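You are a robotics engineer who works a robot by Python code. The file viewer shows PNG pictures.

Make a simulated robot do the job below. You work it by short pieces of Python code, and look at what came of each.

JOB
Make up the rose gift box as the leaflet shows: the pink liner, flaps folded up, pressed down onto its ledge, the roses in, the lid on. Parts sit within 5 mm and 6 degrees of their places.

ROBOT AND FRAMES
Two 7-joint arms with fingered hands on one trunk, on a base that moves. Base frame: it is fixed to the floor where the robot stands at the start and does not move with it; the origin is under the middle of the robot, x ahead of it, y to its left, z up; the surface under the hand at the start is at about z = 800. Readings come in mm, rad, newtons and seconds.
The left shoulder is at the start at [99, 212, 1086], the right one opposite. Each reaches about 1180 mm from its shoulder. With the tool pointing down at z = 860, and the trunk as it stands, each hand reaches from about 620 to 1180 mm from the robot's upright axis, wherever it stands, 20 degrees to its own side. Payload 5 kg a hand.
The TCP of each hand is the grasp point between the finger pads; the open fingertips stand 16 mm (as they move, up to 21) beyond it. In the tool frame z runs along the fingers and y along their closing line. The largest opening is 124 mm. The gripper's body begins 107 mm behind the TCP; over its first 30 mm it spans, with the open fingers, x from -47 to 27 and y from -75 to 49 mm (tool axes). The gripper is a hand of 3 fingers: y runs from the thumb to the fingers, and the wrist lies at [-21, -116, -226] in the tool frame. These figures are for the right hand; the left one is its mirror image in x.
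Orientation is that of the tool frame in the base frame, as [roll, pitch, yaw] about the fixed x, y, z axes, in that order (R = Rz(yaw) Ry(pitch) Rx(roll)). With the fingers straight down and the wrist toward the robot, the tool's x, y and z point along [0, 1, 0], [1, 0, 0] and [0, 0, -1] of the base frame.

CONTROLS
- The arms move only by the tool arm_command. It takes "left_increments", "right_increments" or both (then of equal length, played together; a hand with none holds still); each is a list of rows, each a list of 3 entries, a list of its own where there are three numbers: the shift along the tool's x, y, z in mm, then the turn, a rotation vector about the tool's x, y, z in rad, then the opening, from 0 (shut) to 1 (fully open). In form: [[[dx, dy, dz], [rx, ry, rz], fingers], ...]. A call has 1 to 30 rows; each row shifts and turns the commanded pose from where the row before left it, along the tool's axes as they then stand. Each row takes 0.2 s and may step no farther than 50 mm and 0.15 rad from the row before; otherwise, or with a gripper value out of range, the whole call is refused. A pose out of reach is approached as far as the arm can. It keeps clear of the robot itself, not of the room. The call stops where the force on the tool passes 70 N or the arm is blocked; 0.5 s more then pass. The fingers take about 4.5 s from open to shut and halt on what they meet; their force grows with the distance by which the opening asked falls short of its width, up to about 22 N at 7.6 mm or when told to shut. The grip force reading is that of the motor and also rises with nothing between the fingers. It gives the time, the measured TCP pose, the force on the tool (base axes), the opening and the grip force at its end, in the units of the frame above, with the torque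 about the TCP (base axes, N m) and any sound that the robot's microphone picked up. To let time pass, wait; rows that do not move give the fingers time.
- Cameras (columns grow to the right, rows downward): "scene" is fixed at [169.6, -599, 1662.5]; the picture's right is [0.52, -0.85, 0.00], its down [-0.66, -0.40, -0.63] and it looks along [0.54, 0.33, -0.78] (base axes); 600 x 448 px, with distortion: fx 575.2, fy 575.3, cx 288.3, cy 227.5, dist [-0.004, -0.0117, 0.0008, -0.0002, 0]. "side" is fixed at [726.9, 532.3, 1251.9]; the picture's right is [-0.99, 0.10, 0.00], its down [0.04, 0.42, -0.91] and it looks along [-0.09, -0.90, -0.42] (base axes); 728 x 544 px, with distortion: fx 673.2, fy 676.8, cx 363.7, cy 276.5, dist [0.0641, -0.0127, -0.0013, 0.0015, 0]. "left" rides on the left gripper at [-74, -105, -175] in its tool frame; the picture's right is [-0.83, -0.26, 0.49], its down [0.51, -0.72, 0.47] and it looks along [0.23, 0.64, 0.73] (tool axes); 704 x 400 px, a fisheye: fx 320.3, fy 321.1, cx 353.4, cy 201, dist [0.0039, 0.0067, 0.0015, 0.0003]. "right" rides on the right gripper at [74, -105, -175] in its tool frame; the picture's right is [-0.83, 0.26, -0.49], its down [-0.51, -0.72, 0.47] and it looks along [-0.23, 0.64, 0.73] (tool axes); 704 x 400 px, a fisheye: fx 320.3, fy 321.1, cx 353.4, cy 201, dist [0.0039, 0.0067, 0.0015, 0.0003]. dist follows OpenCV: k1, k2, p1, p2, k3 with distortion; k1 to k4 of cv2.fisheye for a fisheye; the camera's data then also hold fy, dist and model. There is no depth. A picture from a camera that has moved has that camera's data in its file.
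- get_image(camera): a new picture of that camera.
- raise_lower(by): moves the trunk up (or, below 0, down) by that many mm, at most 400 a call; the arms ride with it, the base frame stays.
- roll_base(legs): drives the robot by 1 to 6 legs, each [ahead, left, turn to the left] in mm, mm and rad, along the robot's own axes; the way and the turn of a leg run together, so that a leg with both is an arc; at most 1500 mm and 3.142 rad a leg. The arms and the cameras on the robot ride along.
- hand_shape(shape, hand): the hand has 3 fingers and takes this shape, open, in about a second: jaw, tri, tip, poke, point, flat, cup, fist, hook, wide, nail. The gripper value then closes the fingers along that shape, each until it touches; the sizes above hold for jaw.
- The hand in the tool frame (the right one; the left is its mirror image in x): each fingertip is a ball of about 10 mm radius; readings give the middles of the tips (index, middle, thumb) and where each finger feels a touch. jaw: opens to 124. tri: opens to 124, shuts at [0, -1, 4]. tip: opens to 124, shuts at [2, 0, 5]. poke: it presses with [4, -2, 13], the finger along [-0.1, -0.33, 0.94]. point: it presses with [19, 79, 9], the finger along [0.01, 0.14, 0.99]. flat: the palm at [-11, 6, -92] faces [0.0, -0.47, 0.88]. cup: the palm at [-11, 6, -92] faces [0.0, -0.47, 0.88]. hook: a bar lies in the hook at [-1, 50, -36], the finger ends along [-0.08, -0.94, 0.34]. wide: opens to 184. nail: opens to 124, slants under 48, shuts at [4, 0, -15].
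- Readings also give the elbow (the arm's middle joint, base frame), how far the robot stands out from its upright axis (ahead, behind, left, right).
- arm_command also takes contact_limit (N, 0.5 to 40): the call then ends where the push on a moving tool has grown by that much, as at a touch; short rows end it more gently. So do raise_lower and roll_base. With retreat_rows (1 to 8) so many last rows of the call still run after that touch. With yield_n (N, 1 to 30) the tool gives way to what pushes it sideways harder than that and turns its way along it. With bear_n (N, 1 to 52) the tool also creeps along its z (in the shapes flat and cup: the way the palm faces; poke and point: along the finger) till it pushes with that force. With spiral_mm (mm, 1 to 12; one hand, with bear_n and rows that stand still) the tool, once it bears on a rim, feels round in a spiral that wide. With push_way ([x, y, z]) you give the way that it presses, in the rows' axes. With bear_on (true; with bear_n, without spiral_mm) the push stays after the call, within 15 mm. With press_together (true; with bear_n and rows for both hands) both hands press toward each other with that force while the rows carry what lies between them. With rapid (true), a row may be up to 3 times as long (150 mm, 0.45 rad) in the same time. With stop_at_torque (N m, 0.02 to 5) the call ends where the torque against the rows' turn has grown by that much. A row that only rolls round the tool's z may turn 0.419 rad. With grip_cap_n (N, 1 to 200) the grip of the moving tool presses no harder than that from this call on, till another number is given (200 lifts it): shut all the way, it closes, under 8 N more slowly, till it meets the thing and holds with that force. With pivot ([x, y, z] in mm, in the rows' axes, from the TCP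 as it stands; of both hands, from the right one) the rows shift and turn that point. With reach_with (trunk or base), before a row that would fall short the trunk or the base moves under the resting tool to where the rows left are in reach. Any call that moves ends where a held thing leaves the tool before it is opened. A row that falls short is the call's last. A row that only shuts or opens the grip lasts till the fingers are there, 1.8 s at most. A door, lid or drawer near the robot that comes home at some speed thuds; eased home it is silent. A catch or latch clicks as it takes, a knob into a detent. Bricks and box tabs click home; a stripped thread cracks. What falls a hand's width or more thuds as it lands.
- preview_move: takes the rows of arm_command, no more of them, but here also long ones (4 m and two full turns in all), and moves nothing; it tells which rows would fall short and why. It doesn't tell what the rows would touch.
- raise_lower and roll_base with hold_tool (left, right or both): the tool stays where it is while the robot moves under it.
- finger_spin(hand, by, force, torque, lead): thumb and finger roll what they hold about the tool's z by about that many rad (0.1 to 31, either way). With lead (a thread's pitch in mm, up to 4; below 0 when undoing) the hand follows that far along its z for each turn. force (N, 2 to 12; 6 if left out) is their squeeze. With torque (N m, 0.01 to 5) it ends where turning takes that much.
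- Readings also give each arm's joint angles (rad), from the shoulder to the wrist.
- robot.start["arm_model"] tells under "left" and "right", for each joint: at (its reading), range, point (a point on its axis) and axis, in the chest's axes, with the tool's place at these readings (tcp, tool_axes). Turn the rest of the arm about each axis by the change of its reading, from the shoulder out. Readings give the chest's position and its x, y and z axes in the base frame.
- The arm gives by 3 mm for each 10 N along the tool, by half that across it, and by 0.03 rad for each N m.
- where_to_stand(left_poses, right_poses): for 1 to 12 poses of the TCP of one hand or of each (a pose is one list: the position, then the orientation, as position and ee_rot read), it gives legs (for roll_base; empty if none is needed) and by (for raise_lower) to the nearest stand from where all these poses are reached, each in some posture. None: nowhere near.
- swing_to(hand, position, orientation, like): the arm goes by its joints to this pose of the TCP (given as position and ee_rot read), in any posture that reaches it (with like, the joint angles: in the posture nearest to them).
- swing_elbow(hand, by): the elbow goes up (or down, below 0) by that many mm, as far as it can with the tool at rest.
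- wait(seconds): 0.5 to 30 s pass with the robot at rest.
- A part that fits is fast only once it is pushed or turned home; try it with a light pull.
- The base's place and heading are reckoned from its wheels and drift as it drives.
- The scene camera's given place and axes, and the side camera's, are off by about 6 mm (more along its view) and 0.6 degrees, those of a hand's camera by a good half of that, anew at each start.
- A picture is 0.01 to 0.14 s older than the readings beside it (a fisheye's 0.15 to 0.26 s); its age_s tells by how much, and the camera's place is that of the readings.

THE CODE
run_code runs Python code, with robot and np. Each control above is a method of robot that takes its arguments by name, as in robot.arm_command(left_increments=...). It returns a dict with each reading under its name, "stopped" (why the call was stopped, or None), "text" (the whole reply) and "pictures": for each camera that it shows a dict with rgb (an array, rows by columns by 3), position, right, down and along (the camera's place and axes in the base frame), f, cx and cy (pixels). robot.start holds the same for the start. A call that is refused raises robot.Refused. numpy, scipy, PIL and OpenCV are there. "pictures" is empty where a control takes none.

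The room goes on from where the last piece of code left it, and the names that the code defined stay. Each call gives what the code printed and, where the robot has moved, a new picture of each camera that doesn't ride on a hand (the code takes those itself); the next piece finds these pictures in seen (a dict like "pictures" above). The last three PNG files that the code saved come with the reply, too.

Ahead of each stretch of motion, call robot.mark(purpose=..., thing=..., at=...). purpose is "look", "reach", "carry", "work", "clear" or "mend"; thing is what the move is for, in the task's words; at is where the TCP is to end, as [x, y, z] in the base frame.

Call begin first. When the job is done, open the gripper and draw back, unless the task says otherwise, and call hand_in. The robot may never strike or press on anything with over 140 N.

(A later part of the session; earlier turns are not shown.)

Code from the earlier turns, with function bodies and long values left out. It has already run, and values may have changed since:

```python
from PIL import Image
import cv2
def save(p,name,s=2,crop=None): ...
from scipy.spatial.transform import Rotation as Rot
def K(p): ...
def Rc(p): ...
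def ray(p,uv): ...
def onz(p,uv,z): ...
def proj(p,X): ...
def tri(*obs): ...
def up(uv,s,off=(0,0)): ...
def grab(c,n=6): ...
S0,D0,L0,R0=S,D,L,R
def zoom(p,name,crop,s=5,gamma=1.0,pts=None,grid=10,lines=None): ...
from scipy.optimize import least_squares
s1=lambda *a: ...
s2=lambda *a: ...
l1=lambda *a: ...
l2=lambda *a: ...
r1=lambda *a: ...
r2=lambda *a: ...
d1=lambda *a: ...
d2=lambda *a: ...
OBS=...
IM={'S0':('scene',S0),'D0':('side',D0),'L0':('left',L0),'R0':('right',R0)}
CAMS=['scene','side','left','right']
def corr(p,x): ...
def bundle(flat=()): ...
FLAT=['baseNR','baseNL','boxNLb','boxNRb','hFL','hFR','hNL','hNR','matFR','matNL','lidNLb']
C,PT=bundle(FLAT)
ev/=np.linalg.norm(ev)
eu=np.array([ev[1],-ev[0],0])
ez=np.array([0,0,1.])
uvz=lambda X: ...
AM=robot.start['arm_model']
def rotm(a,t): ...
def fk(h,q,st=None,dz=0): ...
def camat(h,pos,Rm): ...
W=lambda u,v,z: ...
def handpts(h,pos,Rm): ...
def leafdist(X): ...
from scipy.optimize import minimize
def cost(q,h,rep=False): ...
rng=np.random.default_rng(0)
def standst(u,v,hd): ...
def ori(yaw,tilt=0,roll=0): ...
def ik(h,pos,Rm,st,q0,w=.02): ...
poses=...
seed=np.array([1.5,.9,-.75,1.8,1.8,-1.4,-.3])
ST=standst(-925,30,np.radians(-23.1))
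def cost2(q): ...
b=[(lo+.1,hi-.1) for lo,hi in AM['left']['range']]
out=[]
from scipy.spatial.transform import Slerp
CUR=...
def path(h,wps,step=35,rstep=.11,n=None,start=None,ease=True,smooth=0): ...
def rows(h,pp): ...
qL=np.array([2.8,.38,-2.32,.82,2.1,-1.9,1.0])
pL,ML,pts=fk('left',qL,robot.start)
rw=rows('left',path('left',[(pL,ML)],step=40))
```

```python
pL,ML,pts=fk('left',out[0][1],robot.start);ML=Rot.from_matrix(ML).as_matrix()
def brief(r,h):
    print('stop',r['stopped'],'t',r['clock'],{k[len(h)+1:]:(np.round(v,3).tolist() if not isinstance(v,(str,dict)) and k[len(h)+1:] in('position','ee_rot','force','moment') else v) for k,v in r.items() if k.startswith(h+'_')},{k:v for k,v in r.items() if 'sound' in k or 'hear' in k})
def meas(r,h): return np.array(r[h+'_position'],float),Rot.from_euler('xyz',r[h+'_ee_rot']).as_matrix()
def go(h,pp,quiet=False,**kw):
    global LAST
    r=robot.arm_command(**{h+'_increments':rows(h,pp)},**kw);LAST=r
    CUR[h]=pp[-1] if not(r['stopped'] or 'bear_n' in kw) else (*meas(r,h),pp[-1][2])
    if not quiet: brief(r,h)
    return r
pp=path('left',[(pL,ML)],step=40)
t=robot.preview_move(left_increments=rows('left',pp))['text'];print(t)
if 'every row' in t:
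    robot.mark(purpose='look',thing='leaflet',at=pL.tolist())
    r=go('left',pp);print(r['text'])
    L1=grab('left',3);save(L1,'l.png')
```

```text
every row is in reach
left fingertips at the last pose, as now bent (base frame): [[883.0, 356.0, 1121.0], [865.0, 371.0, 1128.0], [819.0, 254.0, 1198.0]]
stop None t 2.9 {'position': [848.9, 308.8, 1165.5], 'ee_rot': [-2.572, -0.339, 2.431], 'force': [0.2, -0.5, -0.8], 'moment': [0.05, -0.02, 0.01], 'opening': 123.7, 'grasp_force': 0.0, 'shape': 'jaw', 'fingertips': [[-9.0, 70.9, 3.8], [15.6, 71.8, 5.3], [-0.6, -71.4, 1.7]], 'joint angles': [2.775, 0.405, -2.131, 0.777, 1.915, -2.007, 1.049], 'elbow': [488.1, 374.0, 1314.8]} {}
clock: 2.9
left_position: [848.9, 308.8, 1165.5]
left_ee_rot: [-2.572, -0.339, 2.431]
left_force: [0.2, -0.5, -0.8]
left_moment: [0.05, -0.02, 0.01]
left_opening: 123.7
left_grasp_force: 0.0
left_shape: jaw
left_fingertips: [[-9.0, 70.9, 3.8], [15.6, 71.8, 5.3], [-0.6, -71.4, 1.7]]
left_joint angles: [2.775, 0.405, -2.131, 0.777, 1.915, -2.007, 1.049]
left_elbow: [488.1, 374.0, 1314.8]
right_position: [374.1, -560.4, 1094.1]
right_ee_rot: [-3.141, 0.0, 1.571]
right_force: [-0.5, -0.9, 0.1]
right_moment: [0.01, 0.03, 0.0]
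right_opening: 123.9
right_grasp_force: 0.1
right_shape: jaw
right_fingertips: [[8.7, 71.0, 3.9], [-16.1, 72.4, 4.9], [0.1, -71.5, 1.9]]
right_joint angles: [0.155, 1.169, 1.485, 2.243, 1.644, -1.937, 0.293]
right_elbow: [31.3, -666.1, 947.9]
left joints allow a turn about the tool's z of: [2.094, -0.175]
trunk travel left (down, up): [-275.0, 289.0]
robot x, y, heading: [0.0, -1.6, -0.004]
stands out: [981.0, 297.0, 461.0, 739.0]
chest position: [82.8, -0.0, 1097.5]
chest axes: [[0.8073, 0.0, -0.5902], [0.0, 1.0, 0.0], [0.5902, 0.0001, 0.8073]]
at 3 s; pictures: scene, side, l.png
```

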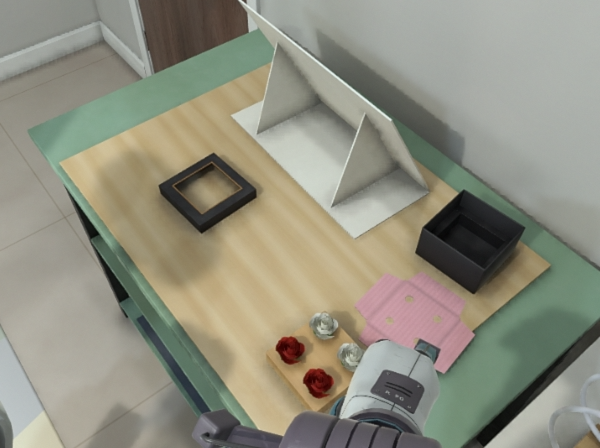

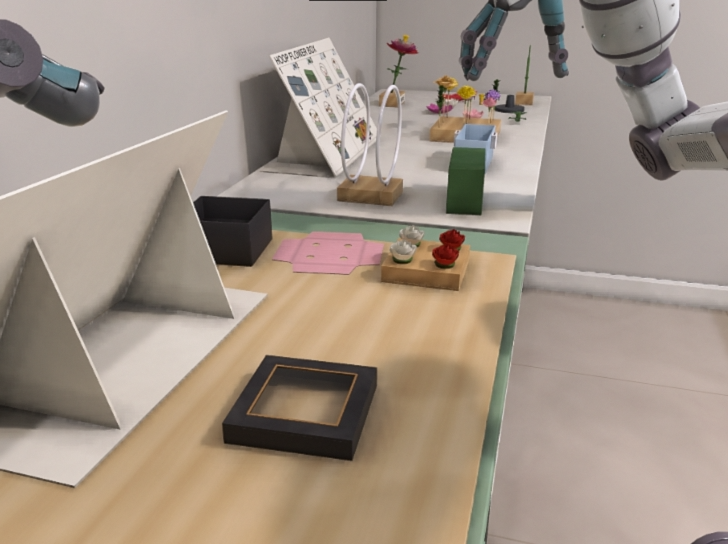

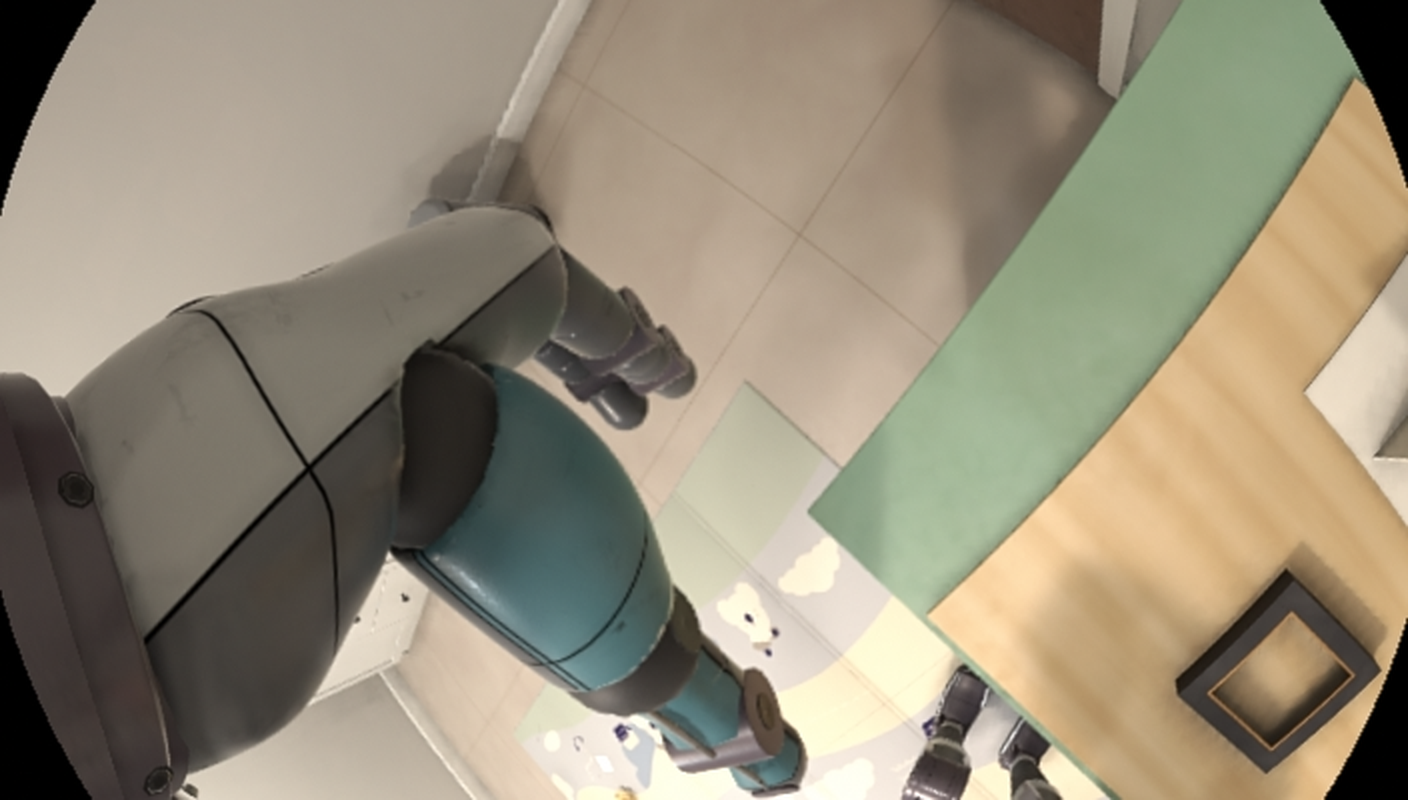

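```python
D1=grab('side');r1_=r
robot.mark(purpose='look',thing='leaflet',at=W(-79,339,1165).tolist())
r=robot.roll_base(legs=[[116,-23,-0.40]]);print(r['text'])
for h in CUR: CUR[h]=(*meas(r,h),1.0)
L2=grab('left',8);R2=grab('right',6);save(L2,'l.png');save(R2,'r.png');r2_=r
```

```text
clock: 5.0
left_position: [1010.2, -82.2, 1163.6]
left_ee_rot: [-2.573, -0.342, 2.039]
left_force: [1.1, -0.4, -0.1]
left_moment: [0.0, 0.02, -0.02]
left_opening: 123.7
left_grasp_force: 0.0
left_shape: jaw
left_fingertips: [[-9.0, 70.9, 3.8], [15.6, 71.8, 5.3], [-0.6, -71.4, 1.7]]
left_joint angles: [2.773, 0.403, -2.129, 0.775, 1.911, -2.007, 1.047]
left_elbow: [699.2, 112.0, 1313.5]
right_position: [238.7, -704.3, 1093.0]
right_ee_rot: [-3.141, 0.0, 1.18]
right_force: [-0.1, 0.0, -0.1]
right_moment: [0.02, 0.0, 0.0]
right_opening: 123.9
right_grasp_force: 0.1
right_shape: jaw
right_fingertips: [[8.7, 71.0, 3.9], [-16.1, 72.4, 4.9], [0.1, -71.5, 1.9]]
right_joint angles: [0.155, 1.169, 1.485, 2.243, 1.644, -1.937, 0.293]
right_elbow: [-118.9, -671.2, 946.8]
trunk travel left (down, up): [-275.0, 289.0]
robot x, y, heading: [106.0, -44.8, -0.391]
stands out: [982.0, 297.0, 460.0, 739.0]
chest position: [183.3, -75.2, 1097.8]
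chest axes: [[0.7464, -0.3068, -0.5906], [0.3805, 0.9248, 0.0004], [0.5461, -0.225, 0.807]]
at 5 s; pictures: scene, side, l.png, r.png
```

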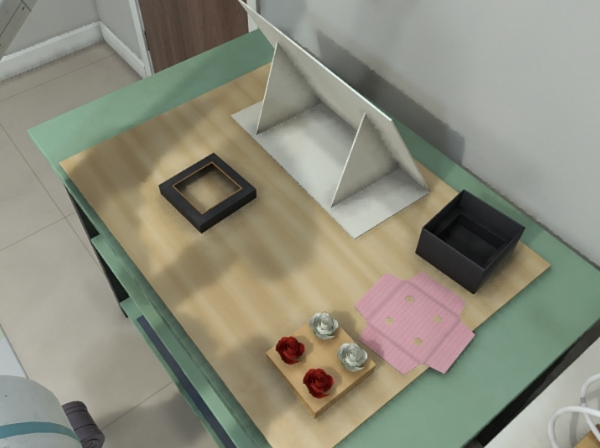

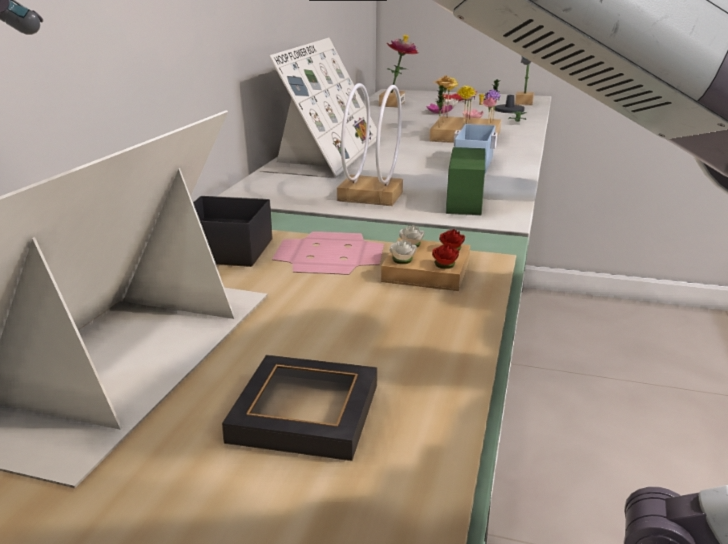

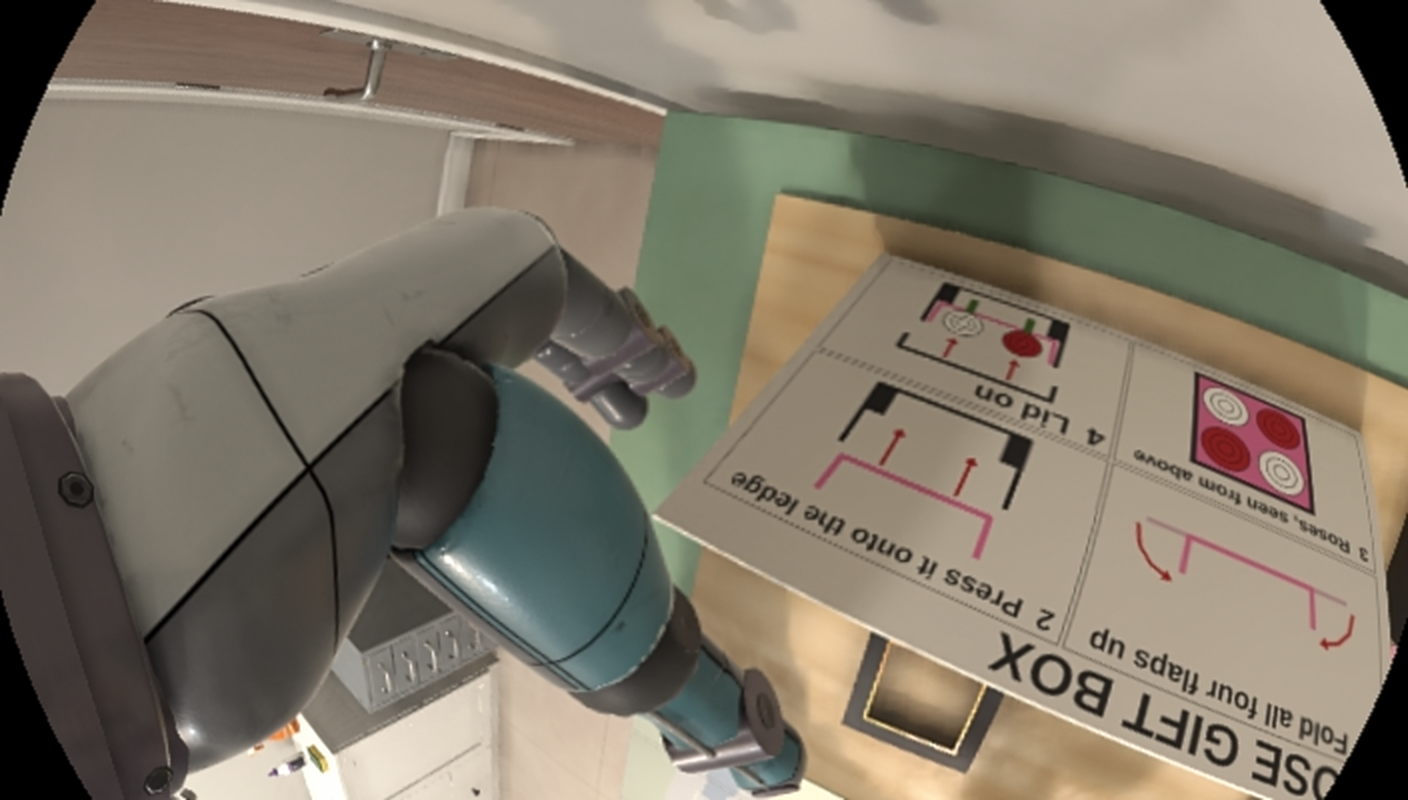

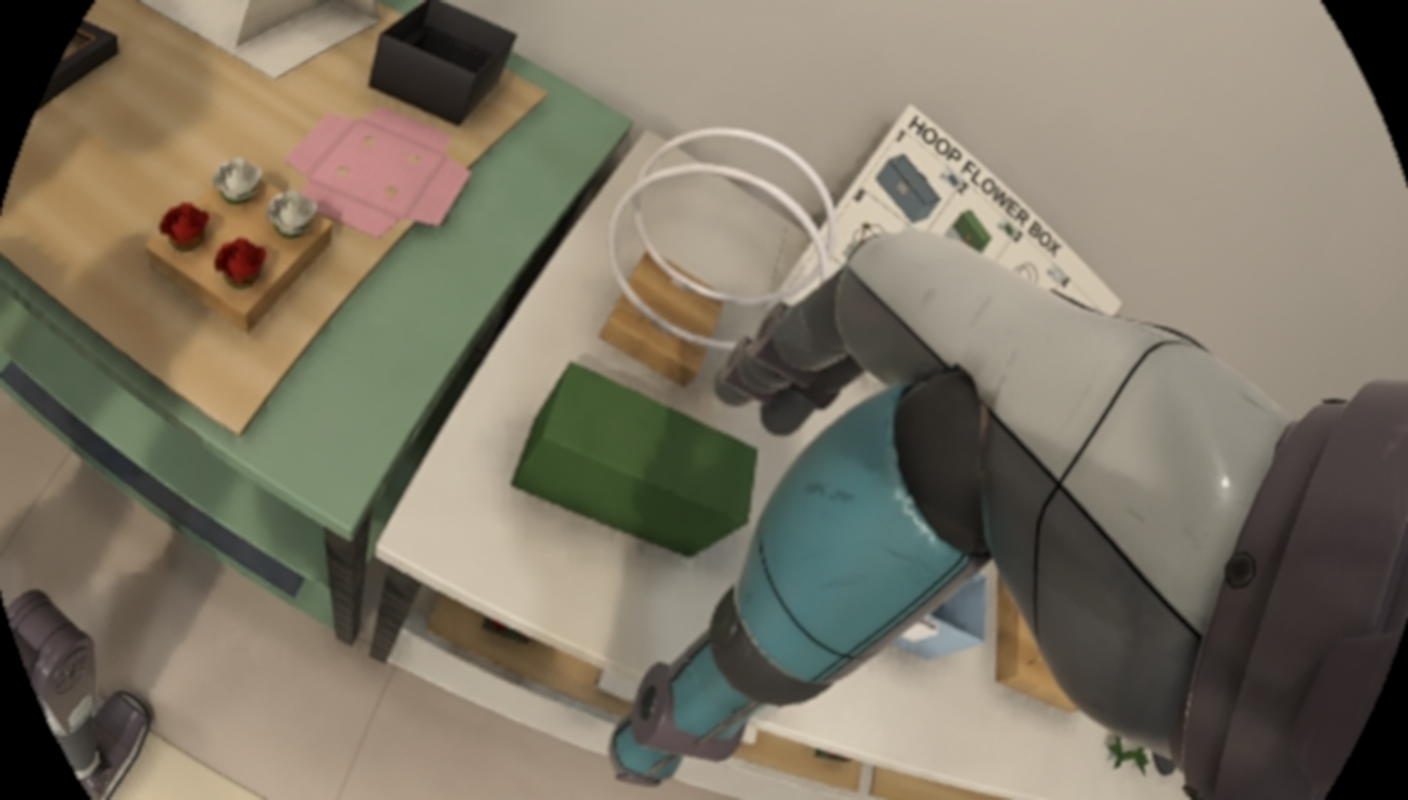

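```python
def rect(p,name,o,ex,ey,w,h,s=3,gamma=1,ret=False):
    xs,ys=np.meshgrid(np.arange(int(w*s))/s,np.arange(int(h*s))/s)
    X=np.array(o)+xs.reshape(-1,1)*np.array(ex)+ys.reshape(-1,1)*np.array(ey)
    uv=proj(p,X).reshape(xs.shape+(2,)).astype(np.float32)
    a=cv2.remap(np.asarray(p['rgb'],np.float32),uv[...,0],uv[...,1],cv2.INTER_CUBIC)
    im=Image.fromarray((np.clip(a/255,0,1)**gamma*255).astype(np.uint8))
    if ret: return im
    im.save(name)
dn=W(0,0,820)-W(-146,0,1076);dn/=np.linalg.norm(dn)
rect(corr(L2,C['left']),'leaf.png',W(-146,-10,1076)-10*dn,ev,dn,440,315)
S2=grab('scene');D2=grab('side')
zoom(D2,'d.png',(365,215,485,295),11,0.8);zoom(R2,'r.png',(60,0,330,280),4.5,0.8,grid=20)
```

```text
at 5 s; pictures: leaf.png, d.png, r.png
```

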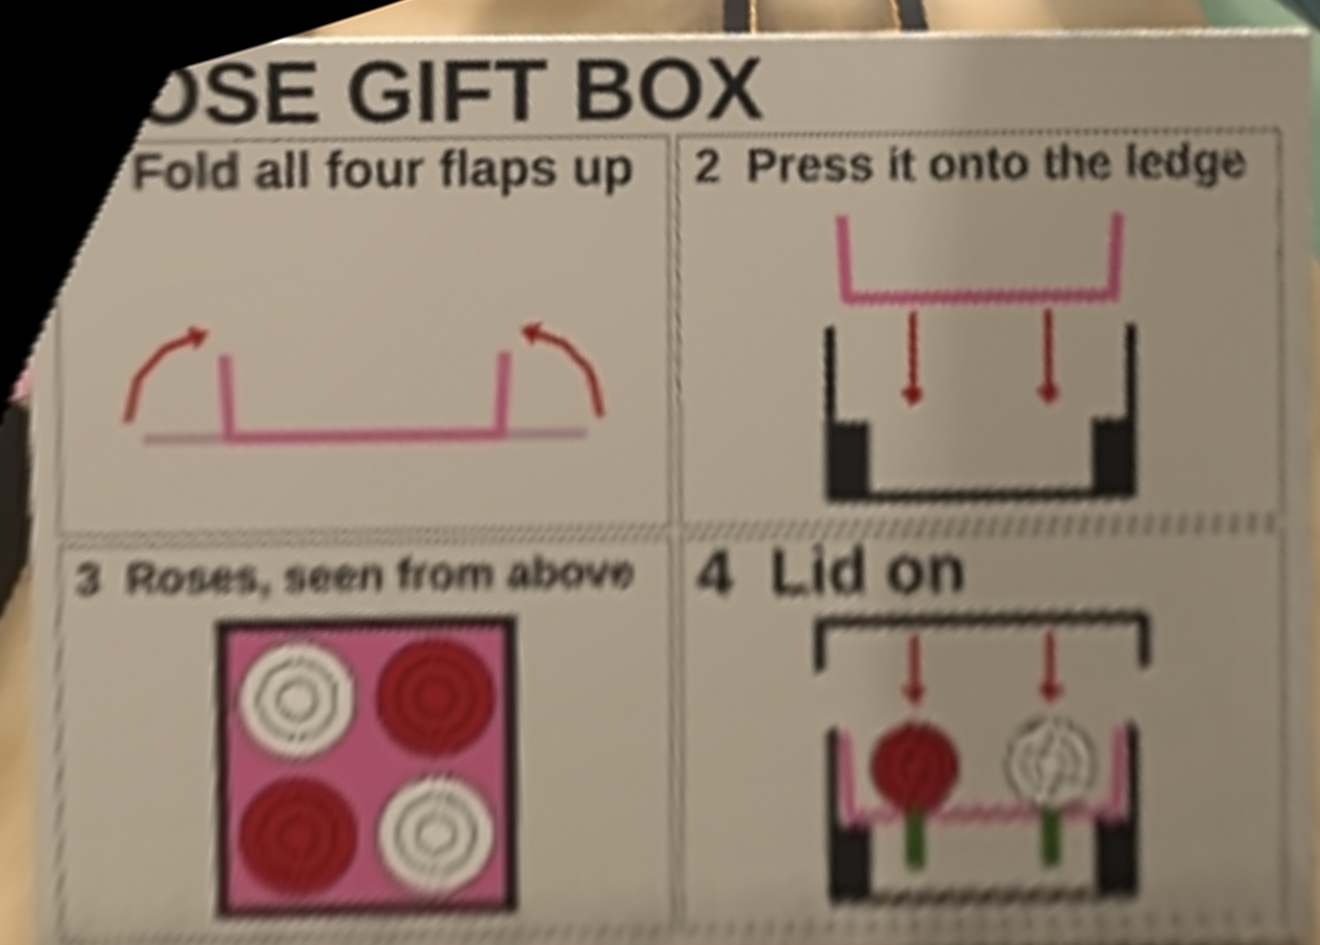

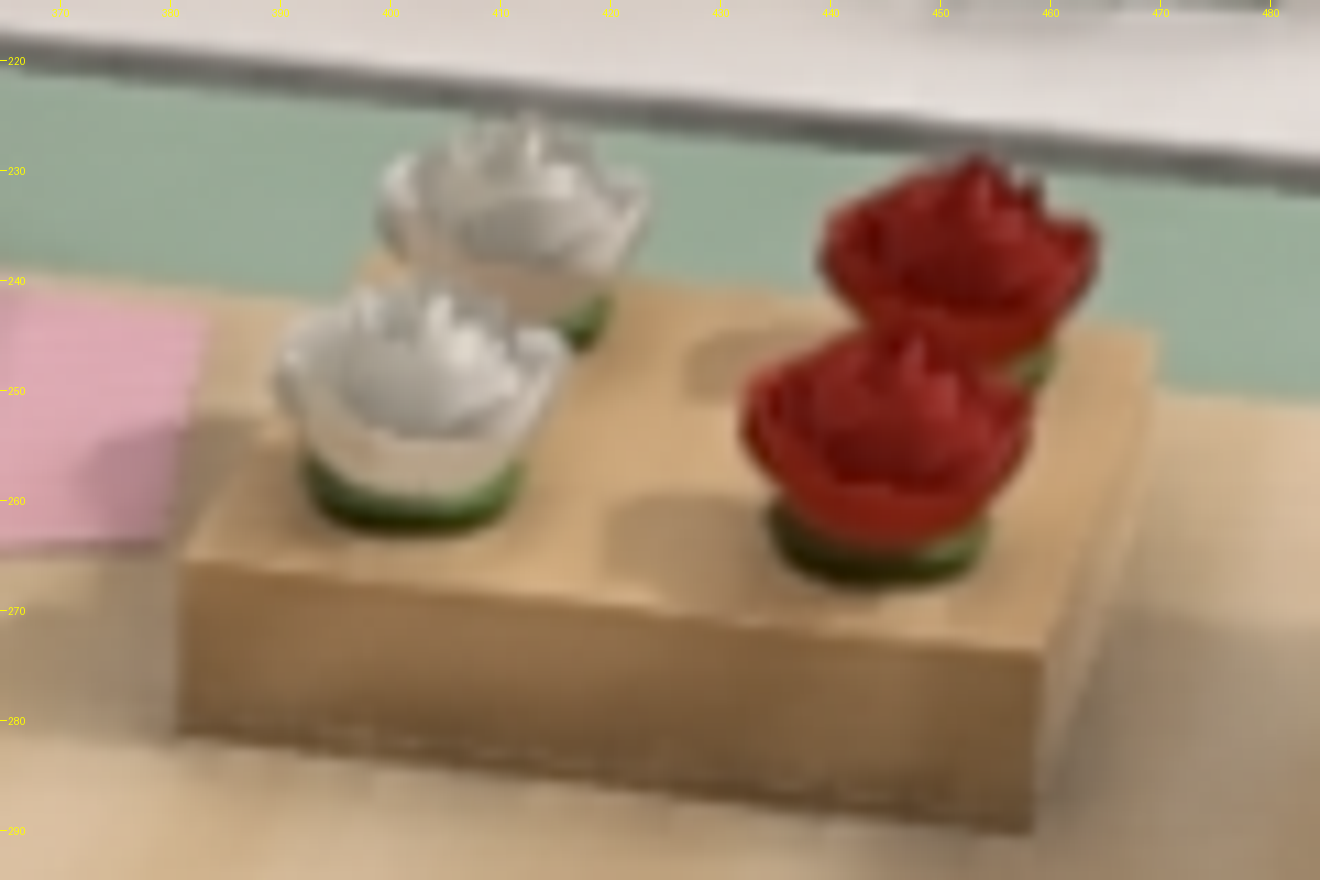

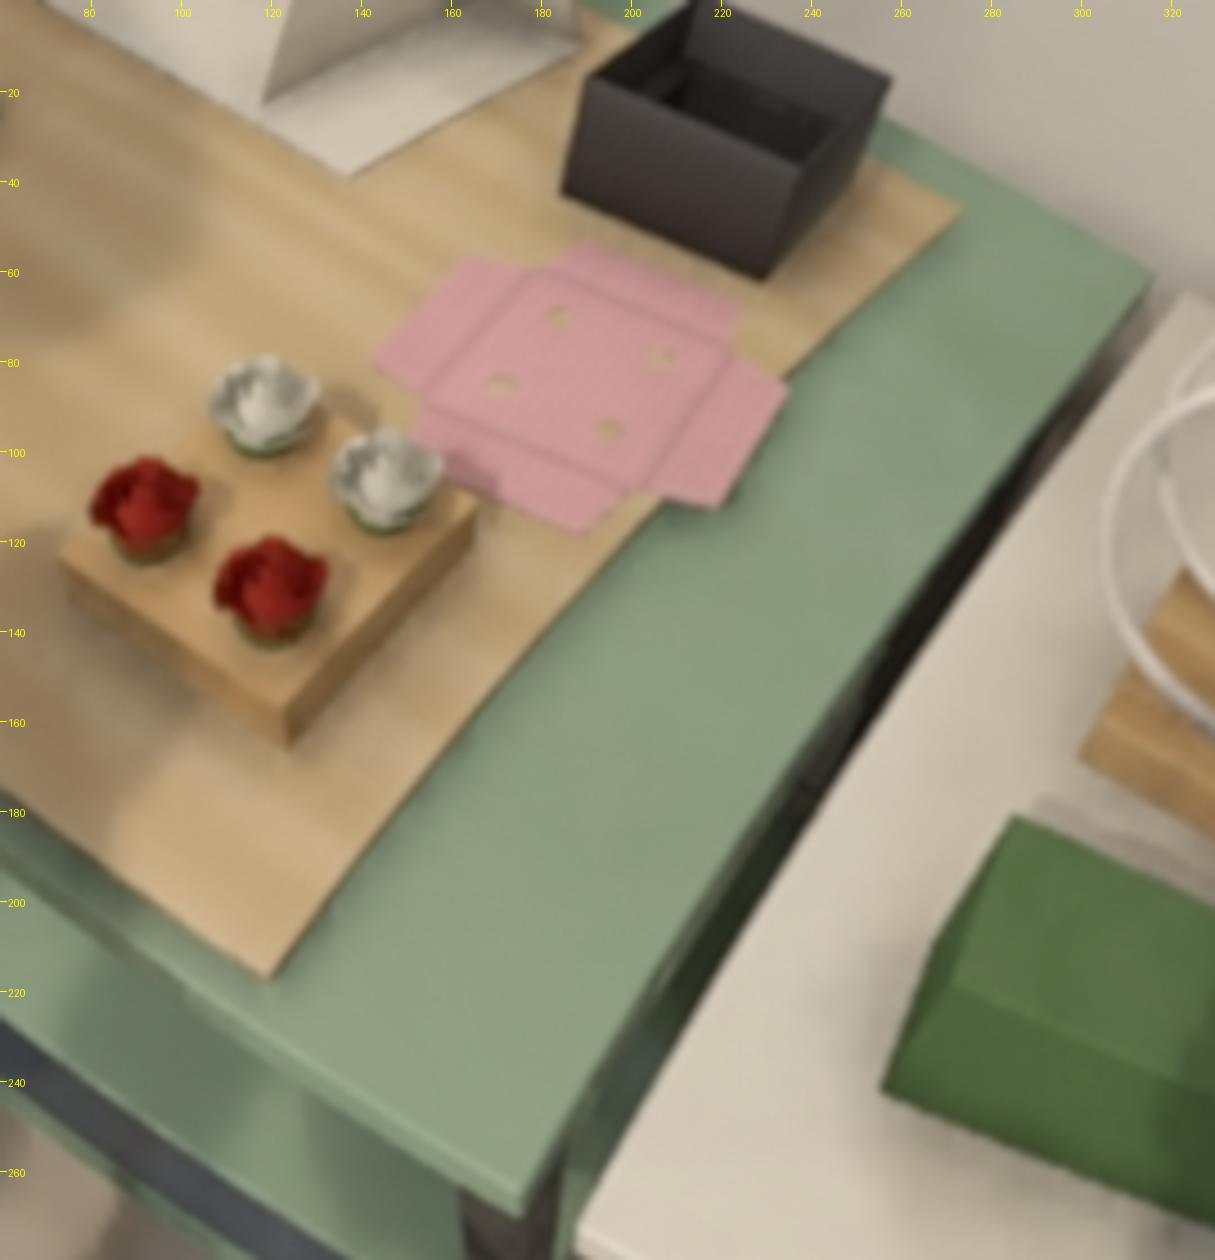

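```python
IM.update(L1=('left',L1),L2=('left',L2),R2=('right',R2))
PRE={'S0','D0','L0','R0','L1'}   # frame before the drive; the fit now works in the frame of the present readings
ra=lambda *a:('R2',up(a,4.5,(60,0))); rb=lambda *a:('R0',up(a,6,(160,200))); la=lambda *a:('L1',up(a,2)); lb=lambda *a:('L2',up(a,2)); dd=lambda *a:('D0',up(a,11,(365,215)))
def add(**k):
    for n,o in k.items(): OBS.setdefault(n,[]).extend(o)
add(baseNR=[ra(347,179)],leafBR=[ra(585,45)],boxNL=[ra(584,77)],boxNR=[ra(801,165)],boxFR=[ra(895,78)],boxNLb=[ra(559,192)],boxNRb=[ra(764,284)],
 hFL=[ra(558,316)],hFR=[ra(662,359)],hNL=[ra(502,385)],hNR=[ra(609,431)],fLn=[ra(371,359)],fRf=[ra(791,390)],fRn=[ra(716,509)],matFR=[ra(964,209)],
 matNR=[ra(270,979),rb(278,641),('D0',(516,254.5))],tabNR=[ra(522,1200),rb(555,1030)],tabNL=[('S0',up((138,320),8,(10,90))),la(808,512)],
 matNL=[la(928,613)],matFL=[la(1353,78),lb(776,193)],baseNL=[la(1305,393)],lidFL=[la(1292,577)],lidFR=[la(1380,669)],lidNR=[la(1267,773),lb(967,772)],lidNL=[la(1178,694),lb(841,724)],
 blkNL=[ra(56,558)],blkNR=[ra(284,716),dd(1160,333),rb(378,282)],blkFR=[ra(478,507),r2(597,715),dd(378,252)])
def drift(p,d):
    q=dict(p);Rz=rotm([0,0,1],d[2]);c=np.array([106,-45,0.]);q['position']=Rz@(np.array(p['position'])-c)+c+[d[0],d[1],0]
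    for k in('right','down','along'): q[k]=Rz@np.array(p[k])
    return q
ZK={}
def bundle(flat=(),show=True):
    names=[n for n in OBS if len(OBS[n])>1]; X0=np.array([tri(*[(IM[i][1],uv) for i,uv in OBS[n]])[0] for n in names])
    def f(v,rep=False):
        C={c:v[6*i:6*i+6]*[1,1,1,.001,.001,.001] for i,c in enumerate(CAMS)}; C['d']=v[24:27]*[1,1,.001]; X=v[27:].reshape(-1,3)
        res=[];E={}
        for i,(c,p) in IM.items():
            q=corr(p,C[c]); q=drift(q,C['d']) if i in PRE else q
            oo=[(k,uv) for k,n in enumerate(names) for j,uv in OBS[n] if j==i]
            if not oo: continue
            e=proj(q,X[[k for k,_ in oo]])-np.array([uv for _,uv in oo]);res+=list(e.ravel()/.4)
            for (k,_),ee in zip(oo,e): E.setdefault(k,[]).append(round(float(np.linalg.norm(ee)),1))
        if rep and show:
            for k,n in enumerate(names): print(n,X[k],E[k])
        for c in CAMS:
            k=1 if c in('scene','side') else .55
            res+=list(C[c]/(k*np.array([4,4,7,.007,.007,.007])))
        res+=list(C['d']/[3,3,.006])
        zs=np.array([X[names.index(n),2] for n in flat]); res+=list((zs-zs.mean())/0.8)
        if 'board' in ZK: res.append((zs.mean()-ZK['board'])/.3)
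        return (C,dict(zip(names,X))) if rep else np.array(res)
    s=least_squares(f,np.r_[np.zeros(27),X0.ravel()],loss='soft_l1',f_scale=2,max_nfev=40); return f(s.x,True)
FLAT=FLAT+['matNR','matFL']
C,PT=bundle(FLAT)
for c in CAMS: print(c,C[c][:3],np.degrees(C[c][3:]).round(2).tolist())
print(C['d'].tolist())
def fix(c,p):
    q=corr(p,C[c]);return drift(q,C['d']) if c in('scene','side') else q
```

```text
leafTR [ 820.8 -373.1 1071.1] [0.5, 0.6, 0.7]
leafBR [ 955.6 -428.7  814.1] [0.4, 0.2, 0.4, 0.4]
baseNR [ 781.3 -356.3  809.7] [0.1, 0.3, 0.3, 0.2, 0.4]
baseNL [942.8  32.  810.3] [0.4, 0.2, 0.9, 0.6]
lidFL [812.6 -18.8 832.2] [0.1, 0.6, 0.1, 0.4, 1.3]
lidFR [ 773.9 -146.1  832.8] [0.3, 0.5, 0.5, 0.2, 0.5]
lidNR [ 646.3 -108.8  833. ] [1.2, 0.6, 0.4, 0.5, 0.7]
lidNL [684.8  19.3 833.1] [0.4, 0.0, 0.4, 0.3, 0.2, 1.5]
lidNLb [684.5  19.5 809.1] [0.1, 0.0]
boxFL [ 931.1 -492.   880.3] [0.1, 0.5, 0.5]
boxFR [ 902.7 -612.3  880.1] [0.4, 0.6, 0.3, 0.3, 0.4]
boxNR [ 781.8 -581.5  881.9] [0.1, 0.3, 0.2, 0.6]
boxNL [ 809.6 -464.1  882.3] [0.3, 0.5, 0.7, 0.5, 0.5]
boxNLb [ 810.4 -463.3  809.4] [0.2, 0.2, 0.3, 0.1, 0.5]
boxNRb [ 781.5 -583.1  808.6] [0.1, 0.3, 0.3, 0.3, 0.2]
hFL [ 715.3 -493.6  809.3] [0.2, 0.1, 0.3, 0.3, 0.3]
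hFR [ 704.5 -548.7  809.2] [0.1, 0.1, 0.2, 0.1]
hNL [ 660.5 -482.9  809.4] [0.3, 0.1, 0.4, 0.2]
hNR [ 649.3 -537.9  809.2] [0.1, 0.2, 0.3]
fLn [ 655.7 -420.5  808.9] [0.4, 0.7, 0.7, 0.5, 1.1]
fLf [ 744.4 -437.6  808. ] [0.3, 0.2, 0.3, 0.7]
fFl [ 778.7 -489.4  808.3] [0.1, 0.1, 0.3, 0.3]
fRf [ 709.5 -612.3  808.1] [0.2, 0.1, 0.2, 0.2]
fRn [ 620.1 -594.7  808.7] [0.1, 0.1, 0.3, 0.4]
matFR [ 909.5 -678.3  808.7] [0.3, 0.4, 0.3]
matNL [644.6 253.4 807.4] [0.0, 0.9, 0.3]
blkNL [ 495.6 -349.4  834.5] [0.3, 0.2, 0.4, 1.0]
matNR [ 369.  -478.2  808.2] [0.7, 0.2, 0.4]
tabNR [ 316.7 -577.   796.2] [0.2, 0.2]
tabNL [684.  395.4 801.2] [0.1, 0.1]
matFL [1186.9   51.5  807.7] [0.7, 1.8]
blkNR [ 452.5 -459.9  834.4] [0.6, 1.2, 0.3]
blkFR [ 565.5 -500.   835.5] [0.2, 0.7, 0.8]
scene [-4.8  3.2 16.4] [-0.63, -0.04, 0.57]
side [-3.1  4.6 -7.6] [0.02, 0.1, -0.26]
left [-4.1  2.6 11.2] [-0.13, 0.12, 0.03]
right [-1.6  0.9  1.5] [0.3, -0.12, -0.01]
[-1.4886238819466684, 0.12209661387874025, 0.00924204311172248]
at 5 s; pictures: none, as the robot has not moved
```

```python
zoom(D1,'a.png',(0,10,130,140),7,0.6);zoom(D0,'b.png',(150,0,390,160),5,0.6);zoom(S2,'s.png',(255,260,485,448),6,0.8)
```

```text
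at 5 s; pictures: a.png, b.png, s.png
```

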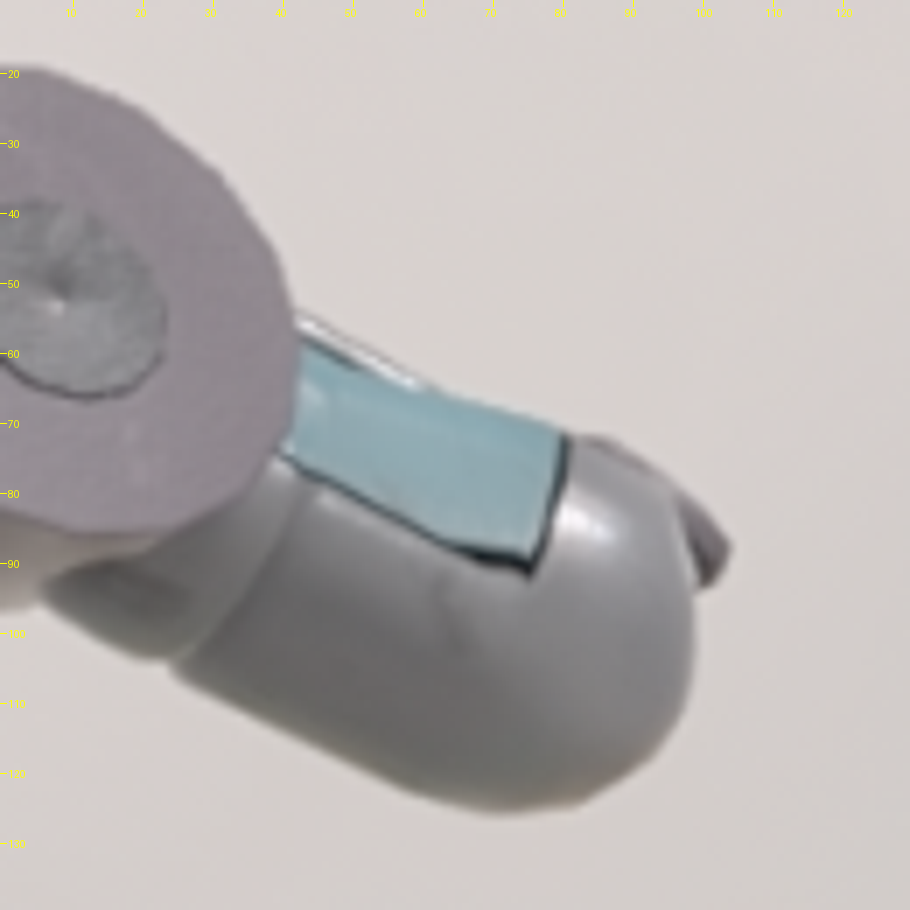

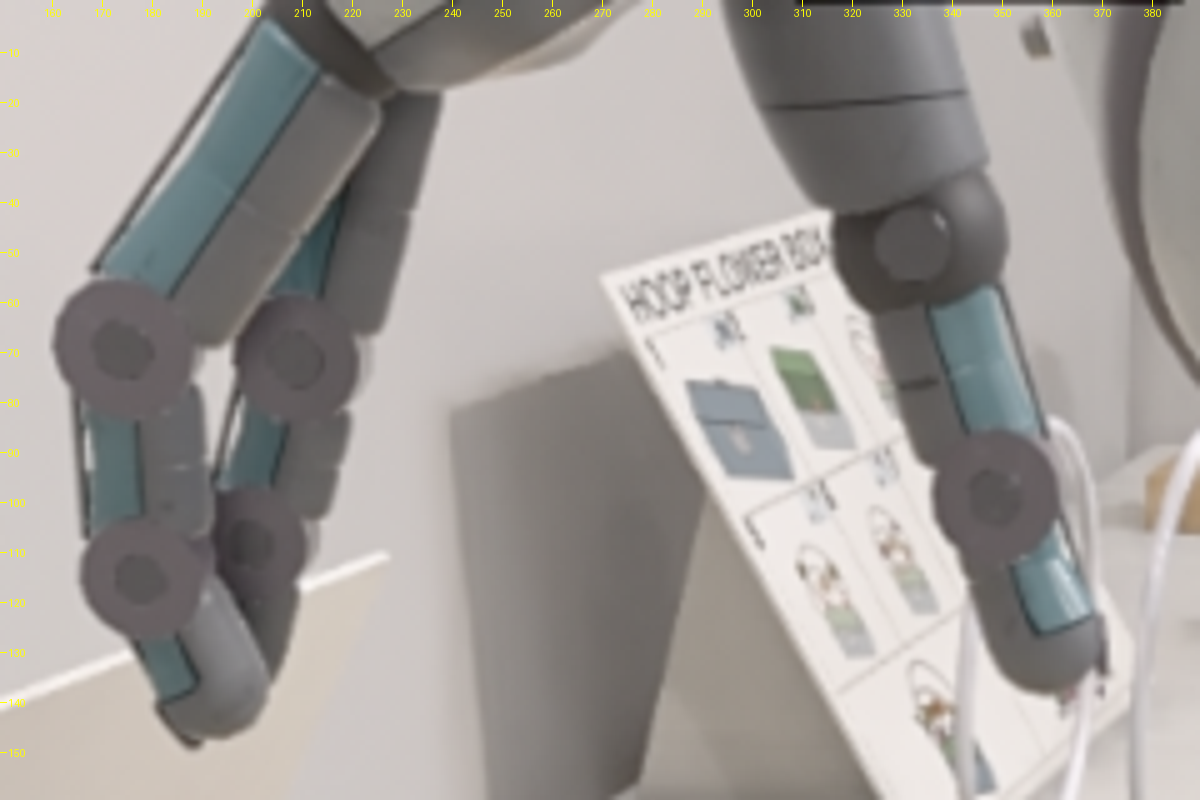

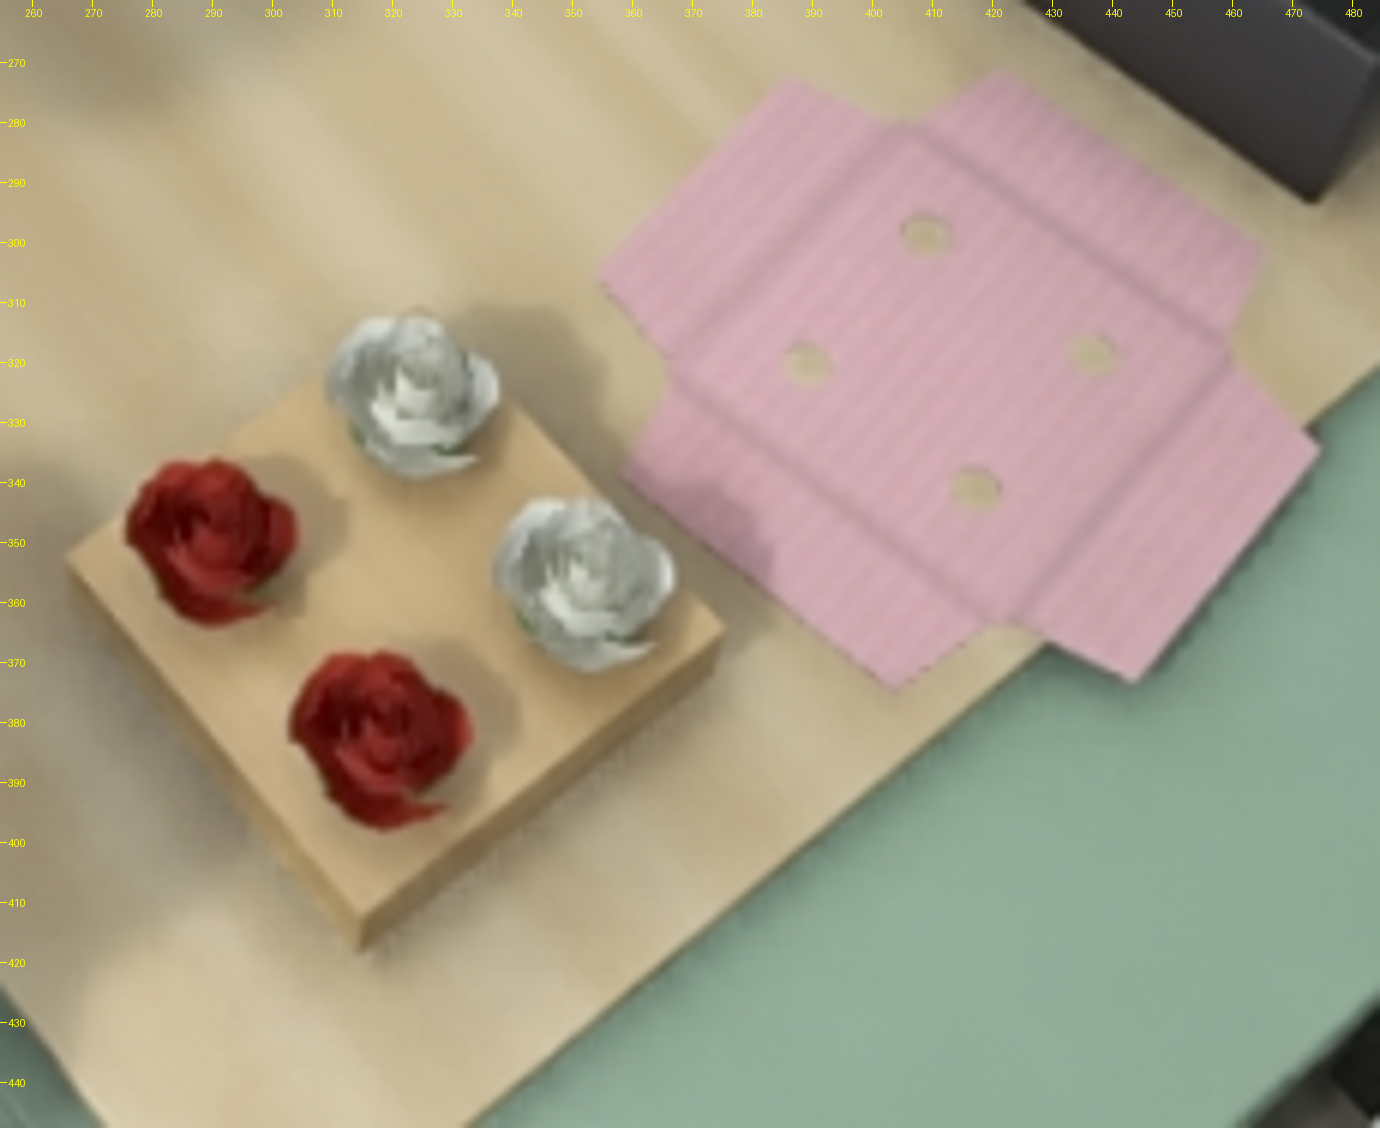

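```python
S=fix('scene',S2);D=fix('side',D2);R=fix('right',R2)
X,e=tri((R,ra(1015,815)),(D,(448,176)));print('green',uvz(X),e)
X,e=tri((R,up((757,451),2)),(D,(453,148)));print('green',uvz(X),e)
X,e=tri((R,up((648,253),2)),(D,(337,188)));print('hoopblock',uvz(X),e)
X,e=tri((R,up((600,334),2)),(D,(393,192)));print('hoopblock',uvz(X),e)
for a in [(660,173),(690,168),(720,170),(750,180)]:
    X,e=tri((R,up(a,2)),(D,(393,85)));print('hooptop',uvz(X),e)
X,e=tri((R,up((983,645),2)),(D,(494,126)));print('blue',uvz(X),e)
H=np.array([PT[k] for k in('hFL','hFR','hNL','hNR')]);lc=H.mean(0)
e1=(H[0]+H[1]-H[2]-H[3]);e2=(H[0]+H[2]-H[1]-H[3]);ly=(np.degrees(np.arctan2(e1[1],e1[0]))+90+np.degrees(np.arctan2(e2[1],e2[0])))/2
ax=lambda yaw:(np.array([np.sin(np.radians(yaw)),-np.cos(np.radians(yaw)),0]),np.array([np.cos(np.radians(yaw)),np.sin(np.radians(yaw)),0]))
e1,e2=ax(ly);print(lc,ly)
rect(S,'a.png',lc+100*e1+100*e2,-e2,-e1,200,200,5)
pre=lc-54*e2+ez*80
sh=fk('left',r2_['left_joint angles'],r2_)[2][1];Rz=rotm([0,0,1],np.radians(-15))
pL2=sh+Rz@(CUR['left'][0]-sh)-70*eu+15*ez;ML2=Rz@CUR['left'][1];print(uvz(pL2))
ppR=path('right',[(pre+[-50,-10,90],ori(ly-15,4),.72),(pre,ori(ly,4),.72)],step=40,rstep=.12,smooth=2);ppL=path('left',[(pL2,ML2)],n=len(ppR))
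print(len(ppR),robot.preview_move(left_increments=rows('left',ppL),right_increments=rows('right',ppR))['text'])
```

```text
Traceback (most recent call last):
  File "code17", line 3, in <module>
    X,e=tri((R,ra(1015,815)),(D,(448,176)));print('green',uvz(X),e)
        ~~~^^^^^^^^^^^^^^^^^^^^^^^^^^^^^^^^
  File "code2", line 24, in tri
    o,d=ray(p,uv);M=np.eye(3)-np.outer(d,d);A+=M;b+=M@o;rs.append((o,M))
        ~~~^^^^^^
  File "code2", line 8, in ray
    pts=np.array(uv,float).reshape(1,1,2)
        ~~~~~~~~^^^^^^^^^^
ValueError: setting an array element with a sequence. The requested array has an inhomogeneous shape after 1 dimensions. The detected shape was (2,) + inhomogeneous part.
at 5 s; pictures: none, as the robot has not moved
```

```python
X,e=tri((R,ra(1015,815)[1]),(D,(448,176)));print('green',uvz(X),e)
X,e=tri((R,up((757,451),2)),(D,(453,148)));print('green',uvz(X),e)
X,e=tri((R,up((648,253),2)),(D,(337,188)));print('hoopblock',uvz(X),e)
X,e=tri((R,up((600,334),2)),(D,(393,192)));print('hoopblock',uvz(X),e)
for a in [(660,173),(690,168),(720,170),(750,180)]:
    X,e=tri((R,up(a,2)),(D,(393,85)));print('hooptop',uvz(X),e)
X,e=tri((R,up((983,645),2)),(D,(494,126)));print('blue',uvz(X),e)
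H=np.array([PT[k] for k in('hFL','hFR','hNL','hNR')]);lc=H.mean(0)
e1=(H[0]+H[1]-H[2]-H[3]);e2=(H[0]+H[2]-H[1]-H[3]);ly=(np.degrees(np.arctan2(e1[1],e1[0]))+90+np.degrees(np.arctan2(e2[1],e2[0])))/2
ax=lambda yaw:(np.array([np.sin(np.radians(yaw)),-np.cos(np.radians(yaw)),0]),np.array([np.cos(np.radians(yaw)),np.sin(np.radians(yaw)),0]))
e1,e2=ax(ly);print(lc,ly)
rect(S,'a.png',lc+100*e1+100*e2,-e2,-e1,200,200,5)
pre=lc-54*e2+ez*80
sh=fk('left',r2_['left_joint angles'],r2_)[2][1];Rz=rotm([0,0,1],np.radians(-15))
pL2=sh+Rz@(CUR['left'][0]-sh)-70*eu+15*ez;ML2=Rz@CUR['left'][1];print(uvz(pL2))
ppR=path('right',[(pre+[-50,-10,90],ori(ly-15,4),.72),(pre,ori(ly,4),.72)],step=40,rstep=.12,smooth=2);ppL=path('left',[(pL2,ML2)],n=len(ppR))
print(len(ppR),robot.preview_move(left_increments=rows('left',ppL),right_increments=rows('right',ppR))['text'])
```

```text
green [-358.1 -451.   879. ] [4.6, 4.6]
green [-338.9 -614.4  890.2] [0.3, 0.3]
hoopblock [-128.4 -459.8  824.6] [2.0, 2.0]
hoopblock [-254.  -461.3  824.3] [7.5, 7.5]
hooptop [-262.2 -431.2 1028.4] [19.6, 19.6]
hooptop [-253.5 -447.  1031.6] [12.3, 12.3]
hooptop [-245.3 -465.8 1033. ] [6.9, 6.9]
hooptop [-237.4 -488.4 1032. ] [3.7, 3.7]
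blue [-386.4 -918.7  876.4] [1.7, 1.7]
[ 682.4 -515.8  809.3] 78.82089163189494
[-153.2  155.9 1178.6]
17 every row is in reach
left fingertips at the last pose, as now bent (base frame): [[925.0, -219.0, 1136.0], [920.0, -196.0, 1143.0], [812.0, -262.0, 1213.0]]
right fingertips at the last pose, as now bent (base frame): [[676.0, -497.0, 890.0], [701.0, -500.0, 890.0], [658.0, -638.0, 883.0]]
at 5 s; pictures: scene, side, a.png
```

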